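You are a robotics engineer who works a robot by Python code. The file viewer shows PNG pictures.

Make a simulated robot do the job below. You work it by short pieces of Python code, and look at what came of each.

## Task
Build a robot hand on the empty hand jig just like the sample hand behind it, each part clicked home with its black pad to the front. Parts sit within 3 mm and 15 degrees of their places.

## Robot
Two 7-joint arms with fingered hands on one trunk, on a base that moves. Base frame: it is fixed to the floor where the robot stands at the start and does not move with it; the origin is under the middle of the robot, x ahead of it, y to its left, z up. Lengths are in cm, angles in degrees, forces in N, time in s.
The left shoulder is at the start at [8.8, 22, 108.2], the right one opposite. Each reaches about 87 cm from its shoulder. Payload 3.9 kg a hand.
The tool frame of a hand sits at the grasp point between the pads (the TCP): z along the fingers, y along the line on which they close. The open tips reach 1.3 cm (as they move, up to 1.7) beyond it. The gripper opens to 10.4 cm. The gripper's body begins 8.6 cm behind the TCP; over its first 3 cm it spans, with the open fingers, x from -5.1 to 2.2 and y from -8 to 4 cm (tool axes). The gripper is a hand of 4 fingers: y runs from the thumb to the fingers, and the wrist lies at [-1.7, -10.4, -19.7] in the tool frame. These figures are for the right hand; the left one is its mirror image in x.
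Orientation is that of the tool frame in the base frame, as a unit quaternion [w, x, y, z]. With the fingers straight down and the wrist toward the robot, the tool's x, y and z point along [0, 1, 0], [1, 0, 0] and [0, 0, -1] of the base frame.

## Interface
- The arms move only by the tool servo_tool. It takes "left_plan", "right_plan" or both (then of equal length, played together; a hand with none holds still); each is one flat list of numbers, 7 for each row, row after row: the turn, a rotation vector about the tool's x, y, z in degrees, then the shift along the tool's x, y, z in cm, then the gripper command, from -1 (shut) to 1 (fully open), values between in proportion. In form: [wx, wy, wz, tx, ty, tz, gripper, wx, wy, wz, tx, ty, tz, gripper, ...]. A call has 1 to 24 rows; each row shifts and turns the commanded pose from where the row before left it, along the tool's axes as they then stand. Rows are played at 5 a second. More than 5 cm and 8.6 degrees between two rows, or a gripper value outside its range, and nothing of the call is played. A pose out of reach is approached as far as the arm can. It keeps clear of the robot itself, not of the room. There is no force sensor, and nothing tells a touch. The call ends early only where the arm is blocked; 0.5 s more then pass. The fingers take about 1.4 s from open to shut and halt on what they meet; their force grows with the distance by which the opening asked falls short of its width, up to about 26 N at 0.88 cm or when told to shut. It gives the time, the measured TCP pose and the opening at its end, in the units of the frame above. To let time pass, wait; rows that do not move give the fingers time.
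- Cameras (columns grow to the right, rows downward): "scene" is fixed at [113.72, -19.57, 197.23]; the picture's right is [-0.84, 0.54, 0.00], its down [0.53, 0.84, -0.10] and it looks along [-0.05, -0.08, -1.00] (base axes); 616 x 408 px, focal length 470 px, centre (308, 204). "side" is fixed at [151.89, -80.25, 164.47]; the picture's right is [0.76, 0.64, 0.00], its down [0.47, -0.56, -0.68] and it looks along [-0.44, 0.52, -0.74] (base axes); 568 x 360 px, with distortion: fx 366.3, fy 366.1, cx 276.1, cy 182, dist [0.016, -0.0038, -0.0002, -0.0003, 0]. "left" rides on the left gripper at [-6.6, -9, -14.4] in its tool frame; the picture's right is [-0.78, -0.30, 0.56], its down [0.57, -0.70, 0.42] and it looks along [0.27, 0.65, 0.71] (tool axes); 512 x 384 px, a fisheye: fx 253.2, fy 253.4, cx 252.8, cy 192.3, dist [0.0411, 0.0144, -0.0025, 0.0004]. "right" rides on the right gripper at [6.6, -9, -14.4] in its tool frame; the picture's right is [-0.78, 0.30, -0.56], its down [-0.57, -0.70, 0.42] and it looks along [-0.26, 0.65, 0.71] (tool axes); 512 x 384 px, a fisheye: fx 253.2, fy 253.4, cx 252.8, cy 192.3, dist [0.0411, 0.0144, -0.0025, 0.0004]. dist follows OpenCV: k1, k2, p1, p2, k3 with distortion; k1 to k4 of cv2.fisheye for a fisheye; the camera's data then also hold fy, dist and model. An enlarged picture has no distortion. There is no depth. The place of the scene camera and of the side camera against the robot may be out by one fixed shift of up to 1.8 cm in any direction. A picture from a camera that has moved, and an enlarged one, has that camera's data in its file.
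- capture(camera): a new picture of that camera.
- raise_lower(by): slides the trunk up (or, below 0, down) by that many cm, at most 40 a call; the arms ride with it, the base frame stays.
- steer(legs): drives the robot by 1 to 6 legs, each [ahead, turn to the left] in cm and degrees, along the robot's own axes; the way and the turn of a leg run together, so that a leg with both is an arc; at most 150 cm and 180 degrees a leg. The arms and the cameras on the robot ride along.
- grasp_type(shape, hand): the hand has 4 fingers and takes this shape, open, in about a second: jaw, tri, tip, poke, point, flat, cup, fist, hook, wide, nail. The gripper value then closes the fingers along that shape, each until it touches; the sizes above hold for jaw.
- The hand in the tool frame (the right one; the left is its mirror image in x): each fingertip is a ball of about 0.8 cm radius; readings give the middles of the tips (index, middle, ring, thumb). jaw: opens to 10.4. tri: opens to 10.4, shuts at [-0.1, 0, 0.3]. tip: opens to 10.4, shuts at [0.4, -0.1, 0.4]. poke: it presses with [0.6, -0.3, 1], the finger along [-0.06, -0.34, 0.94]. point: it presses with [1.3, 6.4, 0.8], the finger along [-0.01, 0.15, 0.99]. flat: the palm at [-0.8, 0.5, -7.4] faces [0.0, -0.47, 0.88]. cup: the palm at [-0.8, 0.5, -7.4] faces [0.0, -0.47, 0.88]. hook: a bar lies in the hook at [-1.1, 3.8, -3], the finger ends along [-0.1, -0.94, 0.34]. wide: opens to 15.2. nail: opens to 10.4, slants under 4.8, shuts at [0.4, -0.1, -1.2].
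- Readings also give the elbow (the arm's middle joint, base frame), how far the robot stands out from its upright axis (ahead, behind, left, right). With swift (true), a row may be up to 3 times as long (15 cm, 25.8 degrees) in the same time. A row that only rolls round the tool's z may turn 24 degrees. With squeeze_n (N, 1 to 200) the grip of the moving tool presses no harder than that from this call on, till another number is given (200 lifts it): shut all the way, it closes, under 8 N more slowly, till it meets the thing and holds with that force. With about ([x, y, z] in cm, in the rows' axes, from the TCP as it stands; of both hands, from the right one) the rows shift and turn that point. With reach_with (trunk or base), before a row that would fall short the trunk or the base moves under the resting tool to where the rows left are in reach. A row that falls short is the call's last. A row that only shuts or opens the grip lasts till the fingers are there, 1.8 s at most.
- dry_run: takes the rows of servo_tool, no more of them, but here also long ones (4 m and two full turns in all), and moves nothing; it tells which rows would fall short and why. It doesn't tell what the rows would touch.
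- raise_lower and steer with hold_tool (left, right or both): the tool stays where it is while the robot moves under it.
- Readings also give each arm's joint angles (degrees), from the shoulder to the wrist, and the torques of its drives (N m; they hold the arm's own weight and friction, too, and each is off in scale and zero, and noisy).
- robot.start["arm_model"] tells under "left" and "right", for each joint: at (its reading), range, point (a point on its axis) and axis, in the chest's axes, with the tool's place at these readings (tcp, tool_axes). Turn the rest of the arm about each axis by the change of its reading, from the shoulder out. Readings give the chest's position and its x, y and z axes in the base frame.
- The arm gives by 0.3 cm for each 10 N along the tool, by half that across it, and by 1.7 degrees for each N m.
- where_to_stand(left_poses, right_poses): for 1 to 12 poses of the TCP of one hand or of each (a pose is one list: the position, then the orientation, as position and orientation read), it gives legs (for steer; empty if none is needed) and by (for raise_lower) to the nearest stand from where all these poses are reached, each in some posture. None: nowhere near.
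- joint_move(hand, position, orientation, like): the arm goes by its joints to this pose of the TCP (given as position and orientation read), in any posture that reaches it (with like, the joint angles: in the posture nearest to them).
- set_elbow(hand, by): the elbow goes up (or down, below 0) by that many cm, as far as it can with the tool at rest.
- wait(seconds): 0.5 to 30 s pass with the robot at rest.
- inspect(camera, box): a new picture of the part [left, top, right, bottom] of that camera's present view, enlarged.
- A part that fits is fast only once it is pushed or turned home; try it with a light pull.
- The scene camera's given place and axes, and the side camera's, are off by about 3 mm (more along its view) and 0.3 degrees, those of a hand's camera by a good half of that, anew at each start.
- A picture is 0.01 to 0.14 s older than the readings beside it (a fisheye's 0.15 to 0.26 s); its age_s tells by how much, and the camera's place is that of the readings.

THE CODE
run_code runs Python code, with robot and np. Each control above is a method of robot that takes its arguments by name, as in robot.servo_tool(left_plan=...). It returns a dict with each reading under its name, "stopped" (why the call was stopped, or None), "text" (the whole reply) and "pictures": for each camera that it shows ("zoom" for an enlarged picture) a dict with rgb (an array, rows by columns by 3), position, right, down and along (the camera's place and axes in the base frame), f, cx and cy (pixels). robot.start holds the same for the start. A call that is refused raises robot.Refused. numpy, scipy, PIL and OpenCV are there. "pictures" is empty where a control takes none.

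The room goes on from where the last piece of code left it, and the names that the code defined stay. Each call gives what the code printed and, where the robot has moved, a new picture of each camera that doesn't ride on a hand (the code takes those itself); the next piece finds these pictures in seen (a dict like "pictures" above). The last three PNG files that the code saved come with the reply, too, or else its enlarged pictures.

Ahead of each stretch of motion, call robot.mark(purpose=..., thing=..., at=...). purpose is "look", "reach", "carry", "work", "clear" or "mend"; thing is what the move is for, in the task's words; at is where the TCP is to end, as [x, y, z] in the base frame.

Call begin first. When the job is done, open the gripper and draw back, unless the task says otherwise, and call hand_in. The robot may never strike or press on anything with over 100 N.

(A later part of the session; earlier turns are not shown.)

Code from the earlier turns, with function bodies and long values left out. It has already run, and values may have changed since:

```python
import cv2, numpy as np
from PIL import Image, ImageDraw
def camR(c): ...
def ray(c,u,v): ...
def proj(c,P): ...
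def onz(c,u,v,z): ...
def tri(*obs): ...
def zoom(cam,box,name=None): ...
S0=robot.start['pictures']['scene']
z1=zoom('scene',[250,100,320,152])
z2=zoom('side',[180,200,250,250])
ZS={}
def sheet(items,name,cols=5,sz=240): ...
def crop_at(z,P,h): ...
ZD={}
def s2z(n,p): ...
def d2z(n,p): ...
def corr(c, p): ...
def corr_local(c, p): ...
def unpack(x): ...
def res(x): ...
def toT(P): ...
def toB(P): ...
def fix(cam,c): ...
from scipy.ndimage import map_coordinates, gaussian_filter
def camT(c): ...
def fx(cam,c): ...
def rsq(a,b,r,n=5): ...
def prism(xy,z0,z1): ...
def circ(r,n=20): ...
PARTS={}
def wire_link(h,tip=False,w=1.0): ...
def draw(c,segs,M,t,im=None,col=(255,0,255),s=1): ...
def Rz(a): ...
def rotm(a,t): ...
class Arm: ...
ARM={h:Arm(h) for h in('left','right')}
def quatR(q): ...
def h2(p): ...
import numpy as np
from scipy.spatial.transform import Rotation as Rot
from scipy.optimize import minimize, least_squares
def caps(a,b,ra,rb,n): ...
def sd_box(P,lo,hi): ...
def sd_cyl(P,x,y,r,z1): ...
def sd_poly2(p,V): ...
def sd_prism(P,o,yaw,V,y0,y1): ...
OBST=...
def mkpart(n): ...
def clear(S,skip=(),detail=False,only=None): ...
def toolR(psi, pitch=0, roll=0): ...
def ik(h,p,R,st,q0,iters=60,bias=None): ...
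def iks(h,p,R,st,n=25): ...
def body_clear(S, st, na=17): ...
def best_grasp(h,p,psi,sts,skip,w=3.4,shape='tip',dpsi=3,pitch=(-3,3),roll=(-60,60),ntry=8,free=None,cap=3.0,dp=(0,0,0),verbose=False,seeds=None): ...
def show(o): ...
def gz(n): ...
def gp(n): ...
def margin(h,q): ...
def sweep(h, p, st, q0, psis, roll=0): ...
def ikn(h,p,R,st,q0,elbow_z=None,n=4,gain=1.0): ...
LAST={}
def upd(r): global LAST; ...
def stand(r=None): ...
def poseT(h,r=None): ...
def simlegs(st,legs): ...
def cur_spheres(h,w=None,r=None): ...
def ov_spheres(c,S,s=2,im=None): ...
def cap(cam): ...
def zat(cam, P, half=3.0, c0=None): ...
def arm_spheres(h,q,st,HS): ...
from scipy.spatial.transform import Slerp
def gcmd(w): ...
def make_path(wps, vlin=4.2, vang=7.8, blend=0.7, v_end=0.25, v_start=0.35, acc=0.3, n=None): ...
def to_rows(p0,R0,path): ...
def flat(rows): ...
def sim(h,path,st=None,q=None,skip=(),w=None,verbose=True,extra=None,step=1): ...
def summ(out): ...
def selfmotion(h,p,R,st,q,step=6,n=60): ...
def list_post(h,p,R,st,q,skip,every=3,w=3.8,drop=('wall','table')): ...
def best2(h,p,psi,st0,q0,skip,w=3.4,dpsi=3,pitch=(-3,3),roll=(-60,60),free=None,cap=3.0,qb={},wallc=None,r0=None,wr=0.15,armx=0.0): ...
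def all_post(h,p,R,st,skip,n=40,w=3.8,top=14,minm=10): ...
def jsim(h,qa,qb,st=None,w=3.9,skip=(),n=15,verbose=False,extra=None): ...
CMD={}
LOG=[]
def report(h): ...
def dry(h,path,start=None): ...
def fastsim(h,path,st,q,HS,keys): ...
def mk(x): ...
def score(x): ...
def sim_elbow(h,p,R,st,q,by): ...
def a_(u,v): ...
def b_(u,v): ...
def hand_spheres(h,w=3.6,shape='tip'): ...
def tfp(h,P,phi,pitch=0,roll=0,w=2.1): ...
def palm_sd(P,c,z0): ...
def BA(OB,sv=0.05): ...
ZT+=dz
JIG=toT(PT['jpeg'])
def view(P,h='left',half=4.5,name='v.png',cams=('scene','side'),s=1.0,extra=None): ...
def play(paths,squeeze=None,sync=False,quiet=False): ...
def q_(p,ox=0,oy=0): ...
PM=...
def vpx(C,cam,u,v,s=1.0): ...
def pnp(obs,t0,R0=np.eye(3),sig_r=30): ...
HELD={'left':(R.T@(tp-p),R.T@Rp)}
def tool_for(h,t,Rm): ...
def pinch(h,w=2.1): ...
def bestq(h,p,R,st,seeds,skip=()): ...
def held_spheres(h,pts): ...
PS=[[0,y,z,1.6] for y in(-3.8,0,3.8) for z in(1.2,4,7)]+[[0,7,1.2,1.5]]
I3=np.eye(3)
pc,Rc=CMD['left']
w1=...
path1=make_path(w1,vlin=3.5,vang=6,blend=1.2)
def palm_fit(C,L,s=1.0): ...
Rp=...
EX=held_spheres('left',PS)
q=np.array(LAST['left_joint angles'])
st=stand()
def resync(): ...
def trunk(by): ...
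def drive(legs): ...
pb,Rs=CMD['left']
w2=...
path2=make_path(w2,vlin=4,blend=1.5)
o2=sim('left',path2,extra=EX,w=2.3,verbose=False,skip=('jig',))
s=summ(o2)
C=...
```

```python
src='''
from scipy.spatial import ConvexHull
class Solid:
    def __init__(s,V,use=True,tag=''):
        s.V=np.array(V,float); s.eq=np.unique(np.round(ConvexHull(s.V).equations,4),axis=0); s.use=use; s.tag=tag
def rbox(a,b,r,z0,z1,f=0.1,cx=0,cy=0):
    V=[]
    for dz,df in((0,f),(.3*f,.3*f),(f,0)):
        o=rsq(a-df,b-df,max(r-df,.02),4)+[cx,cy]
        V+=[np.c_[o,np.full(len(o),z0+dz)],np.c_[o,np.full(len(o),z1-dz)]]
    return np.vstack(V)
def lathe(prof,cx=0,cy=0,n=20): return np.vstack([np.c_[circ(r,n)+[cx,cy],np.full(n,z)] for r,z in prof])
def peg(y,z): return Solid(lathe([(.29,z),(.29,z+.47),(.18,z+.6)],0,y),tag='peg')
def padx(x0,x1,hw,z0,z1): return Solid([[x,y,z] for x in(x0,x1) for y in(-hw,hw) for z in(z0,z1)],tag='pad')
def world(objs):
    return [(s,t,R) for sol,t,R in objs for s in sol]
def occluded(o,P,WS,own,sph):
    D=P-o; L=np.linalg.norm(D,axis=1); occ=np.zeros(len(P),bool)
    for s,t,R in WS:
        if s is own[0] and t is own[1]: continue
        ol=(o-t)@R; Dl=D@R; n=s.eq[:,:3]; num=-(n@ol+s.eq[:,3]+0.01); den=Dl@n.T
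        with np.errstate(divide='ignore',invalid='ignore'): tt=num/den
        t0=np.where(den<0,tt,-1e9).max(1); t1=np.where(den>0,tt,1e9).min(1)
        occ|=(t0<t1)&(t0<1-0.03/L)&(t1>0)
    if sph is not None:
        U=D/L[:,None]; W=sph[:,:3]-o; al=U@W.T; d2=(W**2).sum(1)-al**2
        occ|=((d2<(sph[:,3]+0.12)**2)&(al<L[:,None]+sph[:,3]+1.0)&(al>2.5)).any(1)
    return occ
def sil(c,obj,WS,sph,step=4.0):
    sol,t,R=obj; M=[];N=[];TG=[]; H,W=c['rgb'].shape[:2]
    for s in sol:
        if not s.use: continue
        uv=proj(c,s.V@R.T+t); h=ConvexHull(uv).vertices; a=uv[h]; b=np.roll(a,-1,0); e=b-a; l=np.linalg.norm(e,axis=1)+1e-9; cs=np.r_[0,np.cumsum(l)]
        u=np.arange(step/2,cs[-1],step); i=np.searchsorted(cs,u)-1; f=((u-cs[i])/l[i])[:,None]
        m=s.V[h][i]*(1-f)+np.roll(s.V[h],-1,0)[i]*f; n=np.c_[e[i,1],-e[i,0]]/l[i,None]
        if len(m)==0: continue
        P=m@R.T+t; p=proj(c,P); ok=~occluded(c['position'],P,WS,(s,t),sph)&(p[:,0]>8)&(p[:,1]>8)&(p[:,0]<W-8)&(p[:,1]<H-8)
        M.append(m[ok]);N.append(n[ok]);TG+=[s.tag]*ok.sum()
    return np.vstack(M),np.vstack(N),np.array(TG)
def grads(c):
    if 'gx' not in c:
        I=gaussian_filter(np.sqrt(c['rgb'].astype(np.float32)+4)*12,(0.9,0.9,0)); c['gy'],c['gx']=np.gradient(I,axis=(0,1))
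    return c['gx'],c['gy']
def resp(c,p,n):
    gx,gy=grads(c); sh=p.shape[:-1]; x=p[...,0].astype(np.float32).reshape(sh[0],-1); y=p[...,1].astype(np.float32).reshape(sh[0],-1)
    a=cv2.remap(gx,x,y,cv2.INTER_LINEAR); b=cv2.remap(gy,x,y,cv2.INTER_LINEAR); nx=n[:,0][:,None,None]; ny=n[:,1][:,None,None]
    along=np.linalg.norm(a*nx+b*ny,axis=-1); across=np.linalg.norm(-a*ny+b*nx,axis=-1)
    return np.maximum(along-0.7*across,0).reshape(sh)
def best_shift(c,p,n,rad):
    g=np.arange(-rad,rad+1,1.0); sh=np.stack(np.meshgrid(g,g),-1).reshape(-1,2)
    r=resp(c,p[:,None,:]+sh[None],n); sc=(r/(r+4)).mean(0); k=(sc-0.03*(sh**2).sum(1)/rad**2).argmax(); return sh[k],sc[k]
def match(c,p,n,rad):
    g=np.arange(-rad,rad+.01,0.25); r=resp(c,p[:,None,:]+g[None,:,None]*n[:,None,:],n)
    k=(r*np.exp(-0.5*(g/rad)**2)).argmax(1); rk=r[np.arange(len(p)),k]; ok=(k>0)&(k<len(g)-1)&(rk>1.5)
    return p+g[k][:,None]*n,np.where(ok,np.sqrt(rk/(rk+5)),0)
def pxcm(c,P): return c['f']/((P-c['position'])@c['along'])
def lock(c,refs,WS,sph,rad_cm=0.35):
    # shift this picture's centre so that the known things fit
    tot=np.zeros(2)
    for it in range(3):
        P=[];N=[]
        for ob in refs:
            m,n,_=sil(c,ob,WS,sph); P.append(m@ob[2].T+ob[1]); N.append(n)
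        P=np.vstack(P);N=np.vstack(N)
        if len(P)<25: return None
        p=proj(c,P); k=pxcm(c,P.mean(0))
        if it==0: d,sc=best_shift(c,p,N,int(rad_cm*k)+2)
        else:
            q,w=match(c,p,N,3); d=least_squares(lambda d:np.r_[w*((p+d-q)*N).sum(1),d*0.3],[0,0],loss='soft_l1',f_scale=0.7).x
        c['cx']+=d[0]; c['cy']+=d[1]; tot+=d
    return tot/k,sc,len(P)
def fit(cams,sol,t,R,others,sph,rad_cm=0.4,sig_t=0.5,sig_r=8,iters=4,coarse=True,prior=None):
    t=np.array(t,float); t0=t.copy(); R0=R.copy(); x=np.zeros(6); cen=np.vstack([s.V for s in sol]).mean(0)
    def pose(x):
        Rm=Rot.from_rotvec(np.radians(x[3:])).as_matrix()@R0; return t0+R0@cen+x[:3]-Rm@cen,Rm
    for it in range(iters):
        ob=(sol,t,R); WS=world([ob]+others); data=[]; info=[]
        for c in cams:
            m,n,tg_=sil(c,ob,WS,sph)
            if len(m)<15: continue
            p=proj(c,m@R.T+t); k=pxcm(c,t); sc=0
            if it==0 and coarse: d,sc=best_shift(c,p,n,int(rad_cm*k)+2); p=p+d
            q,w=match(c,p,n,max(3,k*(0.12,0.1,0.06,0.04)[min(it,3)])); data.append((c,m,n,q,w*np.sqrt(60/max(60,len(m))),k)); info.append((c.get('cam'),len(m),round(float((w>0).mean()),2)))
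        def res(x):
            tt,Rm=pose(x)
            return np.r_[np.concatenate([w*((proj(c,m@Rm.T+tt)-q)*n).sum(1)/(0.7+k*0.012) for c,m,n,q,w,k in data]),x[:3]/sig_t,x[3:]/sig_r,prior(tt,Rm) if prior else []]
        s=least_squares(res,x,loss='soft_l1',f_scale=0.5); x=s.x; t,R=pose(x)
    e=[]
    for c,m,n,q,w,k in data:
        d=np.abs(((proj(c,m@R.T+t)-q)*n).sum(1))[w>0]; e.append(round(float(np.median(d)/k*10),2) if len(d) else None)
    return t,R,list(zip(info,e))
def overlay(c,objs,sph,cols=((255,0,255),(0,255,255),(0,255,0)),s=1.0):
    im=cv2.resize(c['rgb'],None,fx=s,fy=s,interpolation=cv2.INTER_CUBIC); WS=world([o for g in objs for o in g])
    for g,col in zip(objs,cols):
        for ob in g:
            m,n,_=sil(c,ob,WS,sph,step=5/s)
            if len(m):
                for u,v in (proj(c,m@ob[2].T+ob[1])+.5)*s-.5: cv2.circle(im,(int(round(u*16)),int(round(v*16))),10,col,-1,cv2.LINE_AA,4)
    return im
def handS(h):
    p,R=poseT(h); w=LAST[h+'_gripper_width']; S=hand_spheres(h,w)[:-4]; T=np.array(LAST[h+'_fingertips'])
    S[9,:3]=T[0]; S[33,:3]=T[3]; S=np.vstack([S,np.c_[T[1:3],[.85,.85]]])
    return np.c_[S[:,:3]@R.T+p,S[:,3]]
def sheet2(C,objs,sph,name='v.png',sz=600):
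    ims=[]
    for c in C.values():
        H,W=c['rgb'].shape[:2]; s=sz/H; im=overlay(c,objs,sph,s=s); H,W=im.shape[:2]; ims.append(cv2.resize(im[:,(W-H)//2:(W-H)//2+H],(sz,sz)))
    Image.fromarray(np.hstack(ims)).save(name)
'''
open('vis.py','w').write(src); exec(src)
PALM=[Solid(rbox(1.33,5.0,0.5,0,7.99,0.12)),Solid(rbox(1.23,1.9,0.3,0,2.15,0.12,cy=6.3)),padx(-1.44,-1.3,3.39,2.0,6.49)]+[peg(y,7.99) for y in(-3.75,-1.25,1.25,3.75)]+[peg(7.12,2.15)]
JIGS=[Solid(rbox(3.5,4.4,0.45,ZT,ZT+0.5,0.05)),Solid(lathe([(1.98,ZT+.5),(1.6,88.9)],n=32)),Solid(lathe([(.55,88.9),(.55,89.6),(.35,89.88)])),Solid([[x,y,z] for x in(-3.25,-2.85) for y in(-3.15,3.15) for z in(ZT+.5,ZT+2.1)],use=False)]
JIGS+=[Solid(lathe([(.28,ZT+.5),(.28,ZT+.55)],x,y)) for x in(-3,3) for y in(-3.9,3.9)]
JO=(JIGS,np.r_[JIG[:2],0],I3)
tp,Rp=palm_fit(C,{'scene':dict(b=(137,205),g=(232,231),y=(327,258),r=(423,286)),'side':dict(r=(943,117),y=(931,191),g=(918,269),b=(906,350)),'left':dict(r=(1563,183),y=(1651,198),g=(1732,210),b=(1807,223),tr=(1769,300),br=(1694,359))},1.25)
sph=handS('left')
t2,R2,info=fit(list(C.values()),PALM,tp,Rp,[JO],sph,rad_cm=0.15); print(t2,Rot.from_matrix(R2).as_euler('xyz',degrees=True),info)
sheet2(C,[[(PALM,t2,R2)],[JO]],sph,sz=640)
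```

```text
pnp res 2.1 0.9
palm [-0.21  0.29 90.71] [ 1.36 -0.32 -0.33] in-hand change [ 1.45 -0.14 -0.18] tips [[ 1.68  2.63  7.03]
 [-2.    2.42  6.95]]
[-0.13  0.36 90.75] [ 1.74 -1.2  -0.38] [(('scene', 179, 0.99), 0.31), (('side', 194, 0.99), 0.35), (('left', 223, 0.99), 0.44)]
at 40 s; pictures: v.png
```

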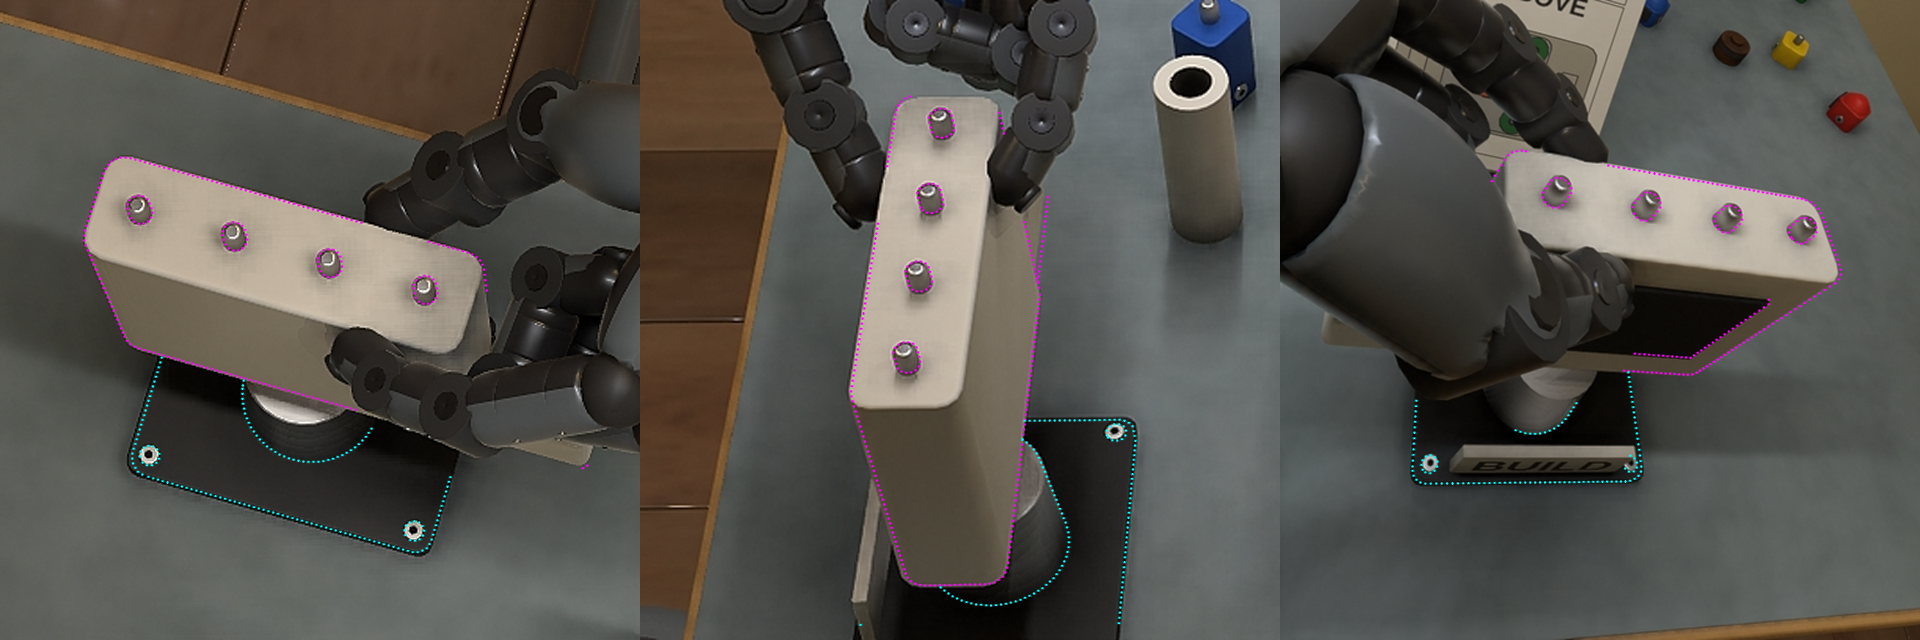

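```python
PALM=[Solid(rbox(1.3,4.97,0.5,0,7.99,0.12)),Solid(rbox(1.17,1.9,0.3,0,2.15,0.12,cy=6.3)),padx(-1.42,-1.28,3.39,2.0,6.49)]+[peg(y,7.99) for y in(-3.75,-1.25,1.25,3.75)]+[peg(7.12,2.15)]
t2,R2,info=fit(list(C.values()),PALM,tp,Rp,[JO],sph,rad_cm=0.15); print(t2,Rot.from_matrix(R2).as_euler('xyz',degrees=True),info)
def set_held_cmd(h,t,Rm):
    # the held thing's pose against the commanded tool pose
    p,R=CMD[h]; HELD[h]=(R.T@(t-p),R.T@Rm)
set_held_cmd('left',t2,R2)
robot.mark(purpose='work',thing='palm',at=list(toB(tool_for('left',[JIG[0],JIG[1],88.85],I3)[0])))
path=[(*tool_for('left',[JIG[0],JIG[1],z],I3),-1) for z in (90.5,90.2,89.9,89.6,89.3,89.1)]
r=play({'left':path}); print(r['left_fingertips'],r['left_joint torques'])
def palm_look(t,Rm,half=8.5):
    C={cam:zat(cam,np.array([0,1,93.]),half) for cam in('scene','side','left')}; sph=handS('left')
    t,Rm,info=fit(list(C.values()),PALM,t,Rm,[JO],sph,rad_cm=0.8); print(t,Rot.from_matrix(Rm).as_euler('xyz',degrees=True),info)
    sheet2(C,[[(PALM,t,Rm)]],sph,sz=600); return t,Rm
t3,R3=palm_look(np.array([JIG[0],JIG[1],89.2]),I3)
```

```text
[-0.1   0.32 90.75] [ 1.47 -1.52 -0.54] [(('scene', 176, 1.0), 0.33), (('side', 192, 0.98), 0.35), (('left', 252, 0.98), 0.54)]
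t=41.5 left p [ 0.08  3.22 95.98] err (array([ 0.09,  0.03, -0.08]), array([ 0.02, -0.05, -0.06])) w 2.19 q [ 16.  22. -75. 100. -31. -41. 139.] el [-25.  50. 109.] st [-40.95  19.76   1.35 135.93] [(4.5, 'tube1', 36), (5.48, 'jig', 50), (5.95, 'g_c', 39)]
[[-0.7, 1.67, 0.37], [1.11, -0.31, -5.75], [2.97, -0.58, -6.38], [-0.03, -1.95, 0.18]] [8.01, -3.69, 4.59, 7.56, -1.35, 0.51, 0.09]
[-0.02  0.15 89.17] [-0.42  0.01  0.32] [(('scene', 175, 1.0), 0.27), (('side', 191, 0.91), 0.32), (('left', 252, 0.81), 0.62)]
at 41 s; pictures: scene, side, v.png
```

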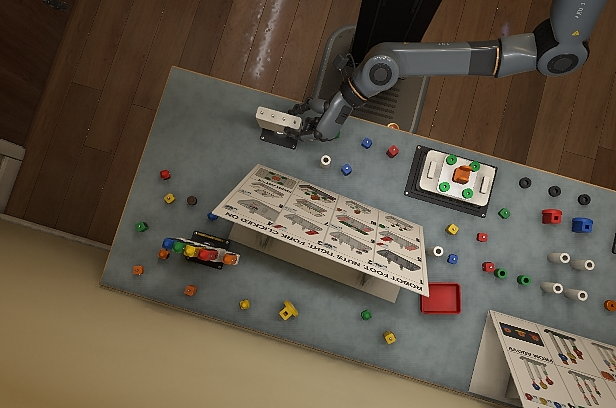

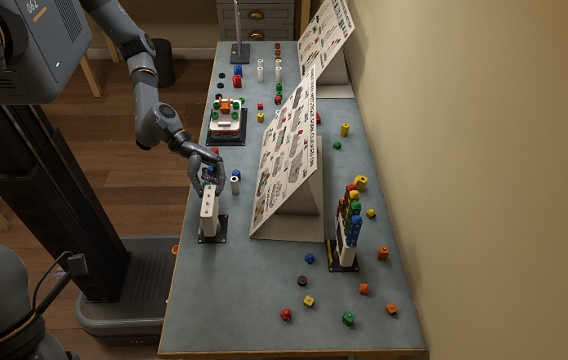

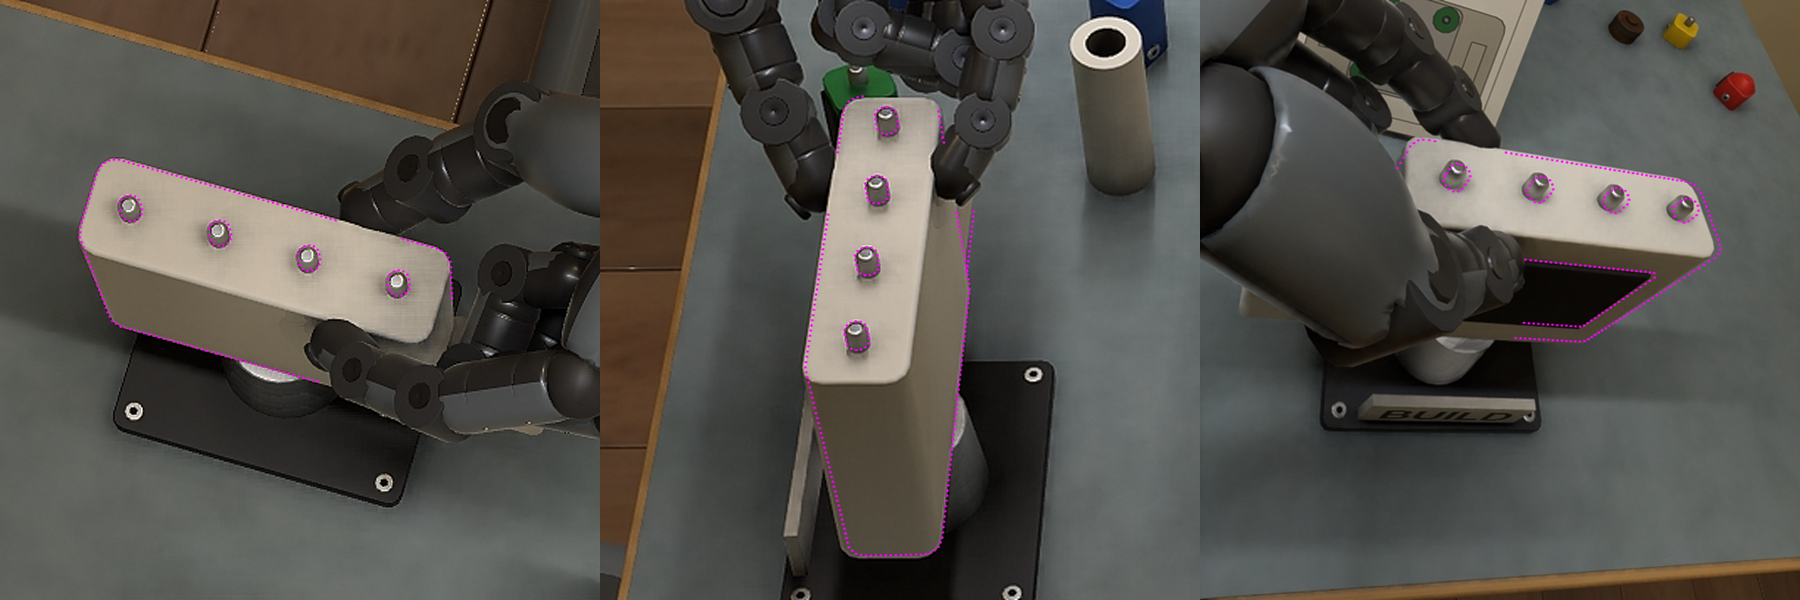

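```python
def tagc(cam,z): c=fx(cam,z); c['cam']=cam; return c
cs_=[tagc('scene',z1),tagc('side',z2)]
top=[Solid(lathe([(1.6,-0.01),(1.6,0)],n=32))]
t,R_,info=fit(cs_,top,[JIG[0],JIG[1],88.85],I3,[],None,rad_cm=0.2,sig_r=0.1); print('post top',t,info)
cs2=[zat('scene',[32.4,-7,92],9),zat('side',[32.4,-8,92],8)]
t,R_,info=fit(cs2,PALM[:3],[32.42,-8.5,88.85],I3,[],None,rad_cm=0.2,sig_r=0.3); print('sample palm',t,info)
rows=[]
for z in (88.9,88.7,88.5,88.3):
    rows.append((*tool_for('left',[JIG[0]-0.05,JIG[1],z],I3),-1))
r=play({'left':rows}); print(r['left_fingertips'],r['left_joint torques'])
t3,R3=palm_look(np.array([JIG[0],JIG[1],88.9]),I3)
```

```text
post top [-0.15  0.1  88.73] [(('scene', 83, 1.0), 0.53), (('side', 64, 0.97), 0.44)]
sample palm [32.26 -8.46 88.65] [(('scene', 245, 0.87), 0.63), (('side', 253, 0.81), 0.49)]
t=42.4 left p [-0.12  3.22 95.67] err (array([-0.06,  0.03,  0.41]), array([-0.27, -0.4 , -0.33])) w 2.19 q [ 15.  22. -75.  99. -32. -40. 139.] el [-26.  50. 109.] st [-41.1   19.81   1.35 135.95] [(4.34, 'tube1', 36), (5.16, 'jig', 50), (5.65, 'g_c', 39)]
[[-0.7, 1.67, 0.37], [1.11, -0.31, -5.75], [2.97, -0.58, -6.38], [-0.02, -1.96, 0.21]] [6.15, -1.56, 3.46, 4.52, -0.45, -0.15, -0.04]
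[-0.04  0.13 88.82] [ 0.   -1.02  0.34] [(('scene', 180, 1.0), 0.22), (('side', 193, 0.91), 0.36), (('left', 246, 0.78), 0.66)]
at 42 s; pictures: scene, side, v.png
```

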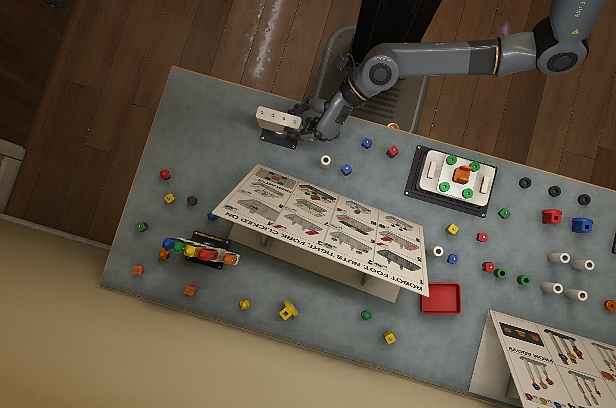

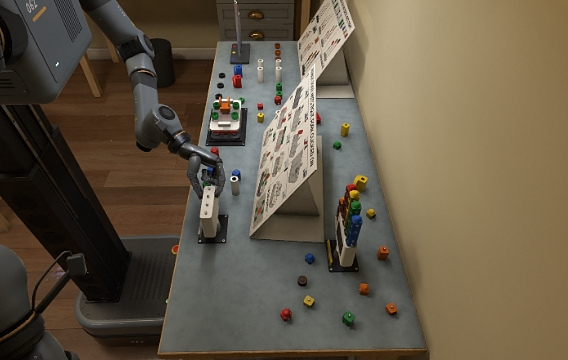

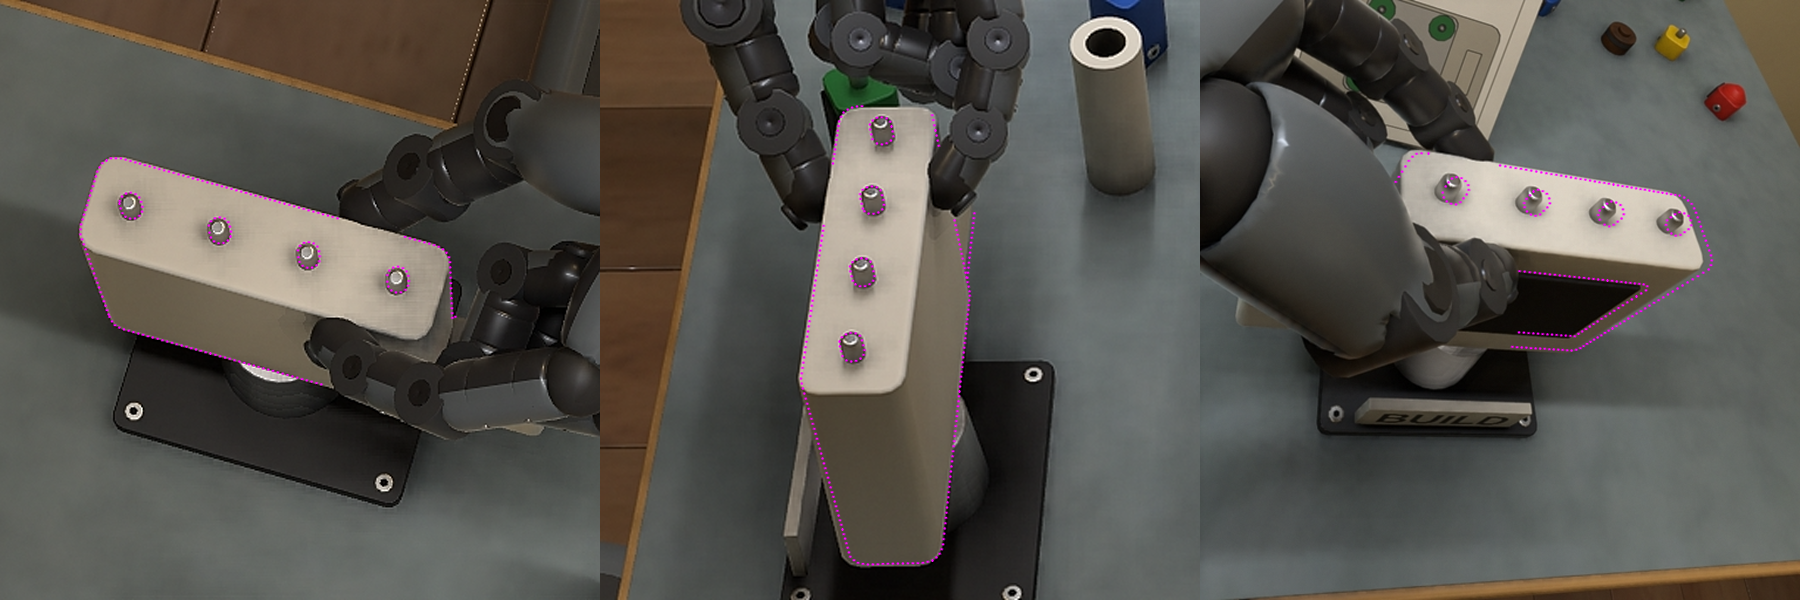

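```python
def force(h,r,r0):
    q=np.array(r[h+'_joint angles']); pp,RR,P,A,F=ARM[h].fk(q,True); J=np.cross(A,pp-P)/100
    dt=np.array(r[h+'_joint torques'])-np.array(r0[h+'_joint torques']); w=np.array([1,1,1,1,2,2,2.])
    f=np.linalg.lstsq(J*w[:,None],dt*w,rcond=None)[0]; return (Rz(stand(r)[2])@f).round(1)
r_free=LOG[-2][2]; print('force the arm exerts',force('left',LAST,r_free))
def palm_z():
    C={cam:zat(cam,np.array([0,0,93.5]),7) for cam in('scene','side')}; sph=handS('left')
    t,Rm,info=fit(list(C.values()),PALM[:1]+PALM[2:7],np.array([JIG[0],JIG[1],88.8]),I3,[JO],sph,rad_cm=0.4); print('palm',t,Rot.from_matrix(Rm).as_euler('xyz',degrees=True),info); return t,Rm,C
palm_z()
xy=[JIG[0]-0.05,JIG[1]]
r=play({'left':[(*tool_for('left',xy+[z],I3),-1) for z in (88.1,87.9)]}); print(force('left',r,r_free),r['left_fingertips']); palm_z()
r=play({'left':[(*tool_for('left',xy+[z],I3),-1) for z in (88.4,88.8,89.05)]}); print(force('left',r,r_free),r['left_fingertips']); t3,R3,C=palm_z()
```

```text
force the arm exerts [ 0.8 -0.7 -6.7]
palm [-0.04  0.09 88.8 ] [-0.22 -1.14  0.18] [(('scene', 227, 0.99), 0.19), (('side', 205, 0.91), 0.3)]
t=43.1 left p [-0.19  3.05 95.49] err (array([-0.12, -0.13,  0.63]), array([-0.65, -0.57, -0.47])) w 2.19 q [ 16.  22. -75.  98. -33. -40. 141.] el [-26.  50. 109.] st [-41.16  19.82   1.35 135.97] [(4.17, 'tube1', 36), (4.98, 'jig', 50), (5.43, 'g_c', 39)]
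[ -1.7   2.5 -12.3] [[-0.7, 1.67, 0.37], [1.11, -0.31, -5.75], [2.97, -0.58, -6.38], [-0.02, -1.96, 0.21]]
palm [-0.04  0.09 88.8 ] [-0.19 -1.16  0.18] [(('scene', 217, 0.99), 0.19), (('side', 203, 0.91), 0.3)]
t=43.9 left p [-0.01  3.07 95.8 ] err (array([ 0.05, -0.11, -0.21]), array([-0.11,  0.17, -0.06])) w 2.14 q [ 16.  22. -76.  99. -31. -41. 139.] el [-25.  50. 109.] st [-40.99  19.75   1.34 135.91] [(4.35, 'tube1', 36), (5.2, 'jig', 50), (5.73, 'g_c', 39)]
[2.  1.3 2.2] [[-0.7, 1.67, 0.37], [1.11, -0.31, -5.75], [2.97, -0.58, -6.38], [0.05, -1.9, 0.19]]
palm [-0.04  0.08 88.8 ] [-0.26 -1.14  0.14] [(('scene', 215, 0.99), 0.18), (('side', 205, 0.91), 0.3)]
at 44 s; pictures: scene, side, 228_zoom.png, 231_zoom.png, 233_zoom.png
```

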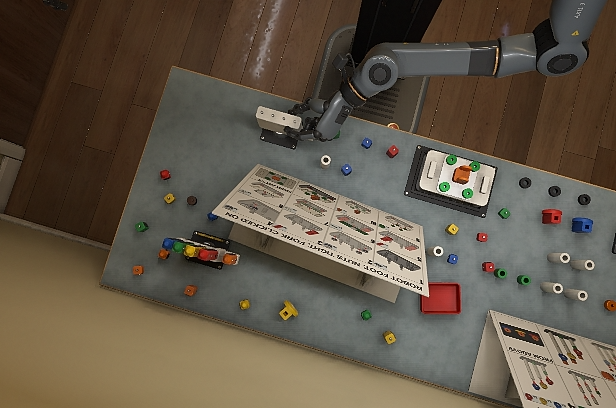

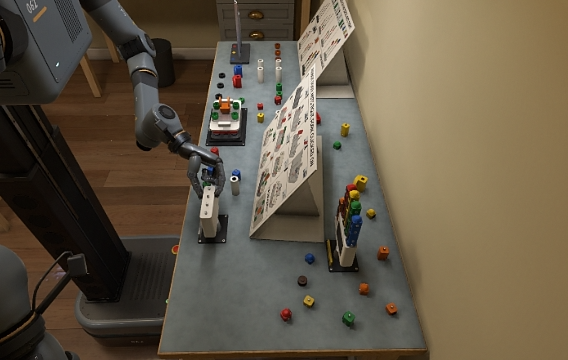

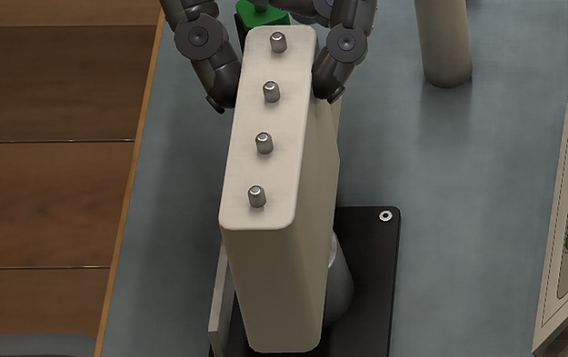

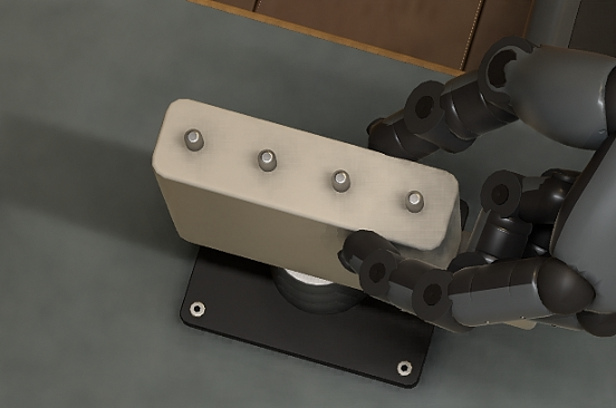

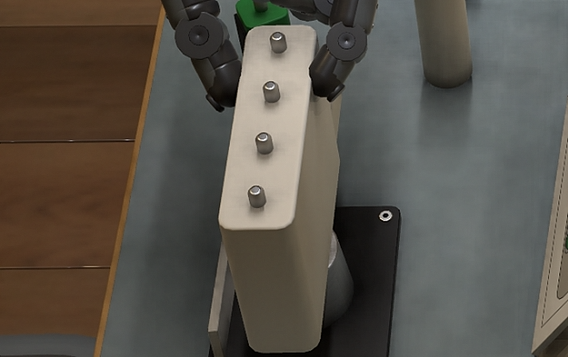

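```python
def pinch(h,w=2.1):
    s=1 if h=='right' else -1
    mid=np.array([s*0.37,-0.12,0.28]); y=np.array([s*0.72,w+1.1,0.1]); y/=np.linalg.norm(y); x=np.cross(y,[0,0,1.]); x/=np.linalg.norm(x); return mid,np.c_[x,y,np.cross(x,y)]
PT0,PR0=t3.copy(),R3.copy()
PEGTOP={f:PT0+PR0@[0,y,z] for f,y,z in(('b',-3.75,7.99),('g',-1.25,7.99),('y',1.25,7.99),('r',3.75,7.99),('o',7.12,2.15))}  # seat of the next link
print(PEGTOP)
OBST['palm']=lambda P:palm_sd(P,[PT0[0]-0.1,PT0[1]],PT0[2])
BUILT=[(PALM,PT0,PR0)]
DIM=dict(a=0.96,r=0.33,pad=0.14,phw=0.64,pm=0.25,f=0.1)
def body_h(n): p=PARTS[n]; return p['h'] if not p['tip'] else p['top']-ZT-0.85
def link_sol(n,D=None):
    D=D or DIM; p=PARTS[n]; h=body_h(n); a=D['a']
    S=[Solid(rbox(a,a,D['r'],0,h,D['f'])),padx(a-.02,a+D['pad'],D['phw'],D['pm'],h-D['pm'])]
    if p['tip']: S.append(Solid(lathe([(.88,h),(.8,h+.33),(.6,h+.64),(.33,h+.85)]),tag='dome'))
    else: S.append(peg(0,h))
    return S
def gz(n):
    h=body_h(n); return 0.98 if h<1.8 else max(1.2,h-1.4)
def gp(n):
    p=PARTS[n]; a=np.radians(p['yaw']); return np.r_[p['xy']+0.07*np.array([np.cos(a),np.sin(a)]),ZT+gz(n)]
def link_spheres(n): h=body_h(n); return [[0,0,z,1.15] for z in np.linspace(1.0,max(1.0,h-.6),3)]
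def lerpw(a,b,t):
    return (a[0]*(1-t)+b[0]*t,Slerp([0,1],Rot.from_matrix([a[1],b[1]]))([t]).as_matrix()[0])
def yaw_of(R): y=R[:,1]; return np.degrees(np.arctan2(y[1],y[0]))
def route(a,b,vias,g,turn=None,ga=None,t0=0.12,t1=0.85):
    # a,b: (p,R); vias: TCP places between; the turn (about z, in degrees) is spread over the middle of the way
    pts=[np.array(a[0],float)]+[np.array(v,float) for v in vias]+[np.array(b[0],float)]
    d=np.linalg.norm(np.diff(pts,axis=0),axis=1); s=np.r_[0,np.cumsum(d)]
    if turn is None: turn=(yaw_of(b[1])-yaw_of(a[1])+180)%360-180
    else: dd=(yaw_of(b[1])-yaw_of(a[1])); turn=dd+360*np.round((turn-dd)/360)
    sl=Slerp([0,1],Rot.from_matrix([a[1],Rz(-turn)@b[1]]))
    s0=s[1] if len(vias)>1 else 0; s1=s[-2] if len(vias)>1 else s[-1]
    ss=np.unique(np.r_[s,np.linspace(s0,s1,9)]); W=[]
    for x in ss:
        u=np.clip((x-s0)/(s1-s0),0,1); p=np.array([np.interp(x,s,[q[k] for q in pts]) for k in range(3)])
        W.append((p,Rz(turn*u)@sl([u]).as_matrix()[0],g if ga is None else ga+(g-ga)*u))
    return W
GOPEN=gcmd(3.4)
def plan_pick(h,n,phi,roll=0,pitch=0,vias=(),turn=None,start=None,up=None,pre=None,g=None,ga=None):
    a=start or CMD[h]; b=tfp(h,gp(n),phi,pitch,roll); g=GOPEN if g is None else g
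    up=a[0]+([0,0,3.5] if up is None else up); pre=b[0]+([0,0,5] if pre is None else pre)
    return make_path(route(a,b,[up]+list(vias)+[pre],g,turn,ga),blend=0.9,v_end=0.15,acc=0.22,v_start=0.3),b
def plan_carry(h,n,held,a,vias=(),turn=None,up=None,hover=1.25,pre=None):
    f=n[0]; R=Rz(180)@held[1].T; p=PEGTOP[f]+[0,0,hover]-R@held[0]
    up=a[0]+([0,0,5] if up is None else up); pre=p+([0,0,2.5] if pre is None else pre)
    return make_path(route(a,(p,R),[up]+list(vias)+[pre],-1,turn),blend=0.9,v_end=0.15,acc=0.25,v_start=0.25),(p,R)
def held_nominal(n,b): p=PARTS[n]; return (b[1].T@(np.r_[p['xy'],ZT]-b[0]),b[1].T@Rz(p['yaw']))
def hs(held,n): pts=np.array(link_spheres(n)); return np.c_[pts[:,:3]@held[1].T+held[0],pts[:,3]]
def summ2(o): s=summ(o); return s+('minmargin',round(min(margin(H_,x[1]) for x in o)))
def check(h,path,skip=(),extra=None,q=None,st=None,w=None):
    o=sim(h,path,skip=skip,extra=extra,q=q,st=st,w=w,verbose=False); s=summ(o)
    print('  ',len(path),'rows',s[0],s[1],s[2],'q',s[4],'el',s[6],'maxdq',s[8],'margin %.0f'%min(margin(h,x[1]) for x in o)); return o,s
pc,Rc=CMD['left']
for roll in (0,-12):
    path,b=plan_pick('left','b_d',-8,roll,vias=[[4,20,106],[12,40,104]],up=-Rc[:,2]*3+[0,0,1],ga=gcmd(3.7))
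    o,s=check('left',path,skip=('b_d','table','palm'))
    hd=held_nominal('b_d',b); p2,_=plan_carry('left','b_d',hd,b,vias=[[13,44,102],[4,15,105]],up=[0,0,7])
    o2,s2=check('left',p2,skip=('b_d','table'),extra=hs(hd,'b_d'),q=o[-1][1],w=2.1)
```

```text
{'b': array([-0.19, -3.63, 96.81]), 'g': array([-0.2 , -1.13, 96.79]), 'y': array([-0.21,  1.37, 96.78]), 'r': array([-0.21,  3.87, 96.77]), 'o': array([-0.1 ,  7.21, 90.92])}
   19 rows ok [(0.43, 'fork', 15), (0.73, 'scrap', 23), (0.93, 'y_d', 46), (2.36, 'tube2', 26)] body 10.9 q [ 37.  58. -77.  87.  13. -36.  85.] el [-19.  64. 123.] maxdq 8.0 margin 10
   21 rows ok [(0.51, 'palm', 71), (1.22, 'fork', 15), (1.46, 'scrap', 23), (1.5, 'y_d', 47)] body 9.5 q [ 60.  -8. -89.  82.  21. -98. 113.] el [-11.  32. 121.] maxdq 8.0 margin 12
   19 rows ok [(0.69, 'scrap', 23), (1.47, 'y_d', 46), (2.05, 'r_d', 39), (2.35, 'tube2', 26)] body 10.9 q [ 37.  60. -78.  85.  23. -23.  83.] el [-19.  65. 124.] maxdq 8.0 margin 11
   21 rows ok [(0.51, 'palm', 71), (1.42, 'scrap', 23), (1.76, 'y_d', 47), (2.5, 'tube2', 71)] body 9.2 q [ 58.  -0. -89.  91.  18. -90. 120.] el [-10.  36. 120.] maxdq 9.0 margin 14
at 44 s; pictures: none, as the robot has not moved
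```

```python
def sd_rbox(P,c,yaw,hx,hy,z1):
    L=(P-[c[0],c[1],0])@Rz(yaw); return sd_box(L,[-hx,-hy,80],[hx,hy,z1])
cr_=np.array([onz(fx('scene',S0),u,v,87.1)[:2] for u,v in((420,282),(460,283),(461,314),(420,313))]); print(cr_)
e=cr_[1]-cr_[0]; cc_=cr_.mean(0); yw=np.degrees(np.arctan2(e[1],e[0])); hx_=np.linalg.norm(e)/2; hy_=np.linalg.norm(cr_[3]-cr_[0])/2
OBST['scrap']=lambda P:sd_rbox(P,cc_,yw,hx_,hy_,87.4)
def signed(c,ob,tag,sph=None):
    m,n,tg_=sil(c,ob,world([ob]),sph); k=tg_==tag
    if k.sum()<10: return np.nan
    p=proj(c,m[k]@ob[2].T+ob[1]); q,w=match(c,p,n[k],4); return np.median(((q-p)*n[k]).sum(1)[w>0])/pxcm(c,ob[1])
upr=lambda t,R:np.array([R[0,2]/0.002,R[1,2]/0.002,(t[2]-ZT)/0.03])
for n,p in PARTS.items():
    cams=[tagc('scene',ZS[n])]+([tagc('side',ZD[n])] if n not in('b_d','g_d','b_c') else [])
    t,R_,info=fit(cams,link_sol(n),np.r_[p['xy'],ZT],Rz(p['yaw']),[],None,rad_cm=0.1,prior=upr)
    yaw=np.degrees(np.arctan2(R_[1,0],R_[0,0])); ob=(link_sol(n),t,R_)
    print(n,(t[:2]-p['xy']).round(2),'yaw %.0f -> %.1f'%(p['yaw'],yaw),[i[1] for i in info],'out',np.round([signed(c,ob,tg_) for c in cams for tg_ in('','pad')],2))
    p['xy2']=t[:2]; p['yaw2']=yaw
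```

```text
[[25.57 41.24]
 [23.21 50.16]
 [29.96 52.11]
 [32.37 43.04]]
r_a [-0.    0.01] yaw 34 -> 34.3 [0.21, 0.19] out [0.   0.02 0.03 0.08]
y_a [-0.01  0.02] yaw -28 -> -32.8 [0.15, 0.14] out [ 0.   -0.07  0.    0.02]
g_a [-0.01 -0.01] yaw 137 -> 136.4 [0.14, 0.12] out [-0.01 -0.01  0.01  0.  ]
b_a [ 0.01 -0.  ] yaw 139 -> 134.4 [0.21, 0.28] out [ 0.01 -0.01  0.03 -0.01]
o_a [-0.01  0.02] yaw -72 -> -69.1 [0.21, 0.13] out [-0.01 -0.03  0.01  0.01]
o_b [0.05 0.02] yaw 85 -> 81.4 [0.22, 0.17] out [0.   0.01 0.01 0.  ]
o_c [-0.01  0.02] yaw -4 -> -5.2 [0.2, 0.14] out [-0.01 -0.08 -0.    0.  ]
y_b [ 0.05 -0.02] yaw -58 -> -56.5 [0.29, 0.24] out [ 0.   -0.05  0.03  0.  ]
g_b [0.   0.02] yaw -43 -> -42.7 [0.21, 0.37] out [0.01 0.05 0.05 0.  ]
y_c [-0.02  0.  ] yaw 137 -> 131.6 [0.13, 0.19] out [ 0.   -0.01  0.01  0.  ]
g_c [-0.02 -0.  ] yaw -156 -> -154.7 [0.2, 0.17] out [ 0.   -0.02  0.01  0.02]
b_b [0.   0.01] yaw 72 -> 72.6 [0.22, 0.16] out [-0.01  0.03  0.     nan]
b_c [0.   0.01] yaw 54 -> 53.7 [0.08] out [0.   0.01]
r_b [-0.02  0.  ] yaw 60 -> 57.2 [0.21, 0.17] out [ 0.01  0.03 -0.01 -0.03]
y_d [-0.01 -0.03] yaw 65 -> 69.2 [0.2, 0.18] out [-0.01 -0.06 -0.01   nan]
r_c [-0.01 -0.05] yaw 96 -> 96.4 [0.15, 0.2] out [-0.01 -0.01  0.     nan]
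b_d [-0.01 -0.01] yaw 175 -> 177.1 [0.14] out [0.   0.01]
r_d [-0.03 -0.03] yaw -165 -> -160.9 [0.15, 0.2] out [ 0.01  0.02  0.01 -0.02]
g_d [ 0.02 -0.03] yaw 58 -> 60.9 [0.08] out [0. 0.]
at 44 s; pictures: none, as the robot has not moved
```

```python
for n,p in PARTS.items(): p['xy']=p['xy2']; p['yaw']=p['yaw2']; OBST[n]=mkpart(n)
def open_rows(h,g,k=2): p,R=CMD[h]; return [(p,R,g)]
def look_pick(h,n,name='v.png',cams=('scene','side'),show=True):
    p=PARTS[n]; P=np.r_[p['xy'],ZT+body_h(n)/2]; sph=handS(h); sol=link_sol(n)
    C={cam:zat(cam,P,3.6) for cam in cams+(h,)}
    t,R_,info=fit([C[h]],sol,np.r_[p['xy'],ZT],Rz(p['yaw']),[],sph,rad_cm=0.35,prior=upr)
    pt,Rt=poseT(h); T=np.array(LAST[h+'_fingertips'])[[0,3]]@Rt.T+pt
    print('hand cam: link off map',(t[:2]-p['xy']).round(2),'yaw %.1f/%.1f'%(np.degrees(np.arctan2(R_[1,0],R_[0,0])),p['yaw']),info,'tips in link frame',((T-t)@R_).round(2).tolist())
    if show: sheet2(C,[[(sol,t,R_)]],sph,name,sz=420)
    return t,R_
n='b_d'; pc,Rc=CMD['left']
path,b=plan_pick('left',n,-4,-13,vias=[[4,20,106],[12,40,104]],up=[0,2,3.2],ga=gcmd(3.8))
o,s=check('left',path,skip=(n,'table'))
if s[0]=='ok' and s[1][0][0]>0.2 and dry('left',path,CMD['left']):
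    robot.mark(purpose='clear',thing='palm',at=list(toB(pc+[0,2,3.2])))
    play({'left':open_rows('left',gcmd(3.8))},quiet=True)
    robot.mark(purpose='reach',thing='blue knuckle link',at=list(toB(b[0])))
    r=play({'left':path}); print(r['left_fingertips']); look_pick('left',n)
    t3,R3,C=palm_z()
```

```text
19 rows ok [(0.46, 'palm', 50), (1.28, 'scrap', 22), (1.34, 'y_d', 46), (1.84, 'r_d', 39)] body 10.9 q [ 35.  59. -75.  85.  21. -25.  88.] el [-20.  64. 124.] maxdq 8.0 margin 11
t=49.7 left p [18.37 47.76 86.24] err (array([ 0.06, -0.12, -0.14]), array([-0.19, -0.05, -0.09])) w 3.43 q [ 35.  59. -75.  85.  21. -25.  87.] el [-20.  64. 123.] st [-40.98  19.8    1.35 135.96] [(-0.02, 'table', 26), (0.44, 'b_d', 26), (1.24, 'scrap', 22)]
[[-0.85, 2.4, 0.4], [1.11, -0.32, -4.43], [3.04, -0.68, -5.42], [0.04, -2.51, 0.28]]
hand cam: link off map [-0.    0.11] yaw 174.9/177.1 [(('left', 187, 0.93), 0.18)] tips in link frame [[-2.58, 0.11, 0.82], [2.41, 0.41, 0.83]]
palm [-0.04  0.07 88.81] [-0.37 -1.16  0.17] [(('scene', 276, 0.99), 0.19), (('side', 241, 0.93), 0.29)]
at 50 s; pictures: scene, side, v.png
```

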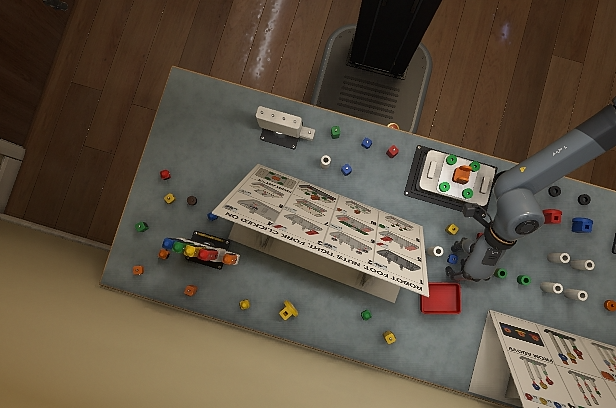

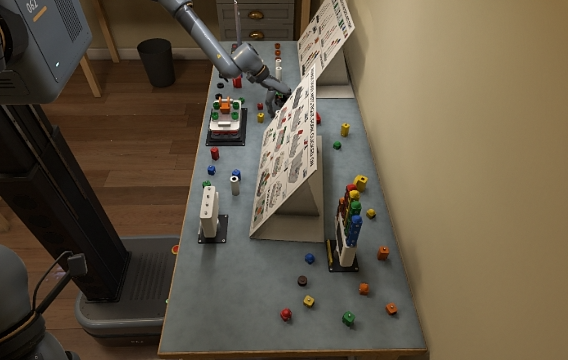

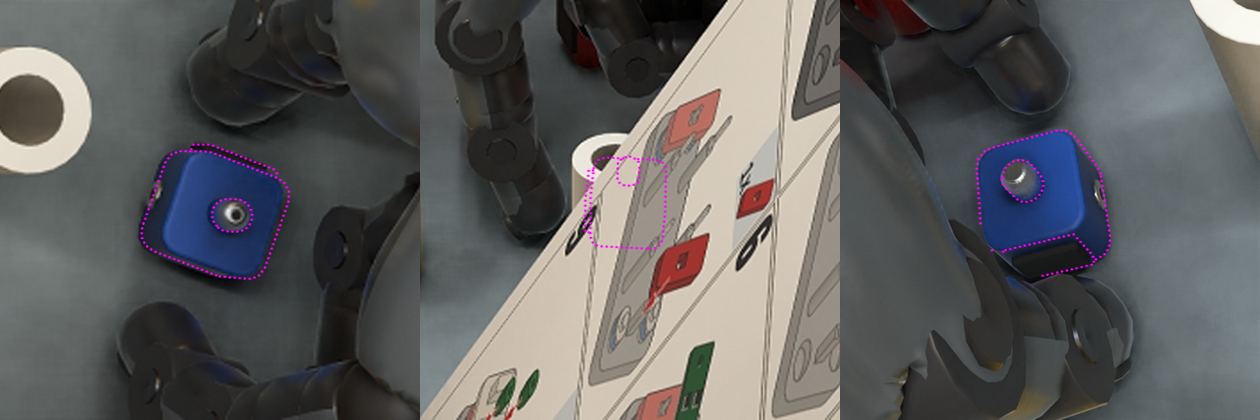

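```python
def eul(R): return Rot.from_matrix(R).as_euler('xyz',degrees=True).round(1)
def tilt(R): return np.array([np.degrees(R[0,2]),np.degrees(R[1,2]),np.degrees(np.arctan2(R[1,0],R[0,0]))%360]).round(1)
def grasp(h,n,d=(0,0,0),sq=14):
    p,R=CMD[h]; p=p+np.array(d)
    r=play({h:[(p,R,gcmd(2.7)),(p,R,-1),(p,R,-1)]},squeeze=sq,quiet=True)
    P=PARTS[n]; sph=handS(h); sol=link_sol(n); c=zat(h,np.r_[P['xy'],ZT+body_h(n)/2],3.6)
    t,R_,info=fit([c],sol,np.r_[P['xy'],ZT],Rz(P['yaw']),[],sph,rad_cm=0.45,prior=lambda t,R:np.array([(t[2]-ZT)/0.05]))
    pt,Rt=poseT(h); HELD[h]=(Rt.T@(t-pt),Rt.T@R_); T=np.array(LAST[h+'_fingertips'])[[0,3]]
    print('closed w',r[h+'_gripper_width'],'tips',T.tolist(),'link',t,tilt(R_),info,'tips in link frame',((T@Rt.T+pt-t)@R_).round(2).tolist())
    OBST.pop(n,None); return c
def built_objs(): return list(BUILT)
def look_place(h,n,name='v.png',t0=None,R0=None,cams=('scene','side'),rad=0.6,show=True,use=('side','scene')):
    f=n[0]; pt,Rt=poseT(h); sph=handS(h); sol=link_sol(n)
    t=pt+Rt@HELD[h][0] if t0 is None else t0; R_=Rt@HELD[h][1] if R0 is None else R0
    mid=(PEGTOP[f]+t+[0,0,body_h(n)])/2; C={cam:zat(cam,mid,4.2) for cam in cams+(h,)}; used=[]; L={}
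    for cam,c in C.items():
        WS=world(BUILT+[(sol,t,R_)]); L[cam]=lock(c,BUILT,WS,sph,0.3)
        if cam==h or cam in use: used.append(c)
    t,R_,info=fit(used,sol,t,R_,BUILT,sph,rad_cm=rad)
    print('lock',{k:(v and (v[0].round(2).tolist(),round(float(v[1]),2),v[2])) for k,v in L.items()}); print('link - seat',(t-PEGTOP[f]).round(2),'tilt x,y / yaw',tilt(R_),info)
    if show: sheet2(C,[[(sol,t,R_)],BUILT],sph,name,sz=520)
    return t,R_
grasp('left',n,[0,0.18,0.12])
p2,b2=plan_carry('left',n,HELD['left'],CMD['left'],vias=[[13,44,102],[4,15,105]],up=[0,0,7])
o2,s2=check('left',p2,skip=('table',),extra=hs(HELD['left'],n),w=2.1)
if s2[0]=='ok' and s2[1][0][0]>0.2 and dry('left',p2,CMD['left']):
    robot.mark(purpose='carry',thing='blue knuckle link',at=list(toB(b2[0])))
    r=play({'left':p2}); print(r['left_fingertips']); t,R_=look_place('left',n)
```

```text
closed w 1.65 tips [[-0.79, 1.39, 0.36], [0.27, -1.58, 0.32]] link [18.47 47.48 85.22] [ -2.1   1.2 171. ] [(('left', 123, 0.93), 0.1)] tips in link frame [[-1.43, 0.08, 1.14], [1.72, -0.01, 1.12]]
   21 rows ok [(0.51, 'palm', 71), (1.78, 'y_d', 47), (2.0, 'scrap', 23), (2.25, 'r_d', 39)] body 9.3 q [ 58.  -4. -88.  88.  20. -95. 125.] el [-11.  34. 120.] maxdq 9.0 margin 14
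t=56.1 left p [-0.39 -3.38 99.47] err (array([-0.06, -0.05,  0.01]), array([ 0.2 , -0.04, -0.25])) w 1.65 q [ 65.  -2. -92.  89.  27. -92. 131.] el [ -9.  34. 123.] st [-41.05  19.82   1.35 136.03] [(1.26, 'palm', 26), (8.57, 'jig', 26), (12.36, 'card', 23)]
[[-0.79, 1.39, 0.36], [1.07, -0.16, -5.73], [2.95, -0.41, -6.54], [-0.02, -1.68, 0.18]]
lock {'scene': None, 'side': ([-0.03, 0.1], 0.63, 140), 'left': ([-0.03, 0.22], 0.56, 113)}
link - seat [-0.04 -0.06  1.34] tilt x,y / yaw [ -3.5   0.1 182.6] [(('side', 90, 0.92), 0.22), (('left', 90, 0.91), 0.14)]
at 56 s; pictures: scene, side, v.png
```

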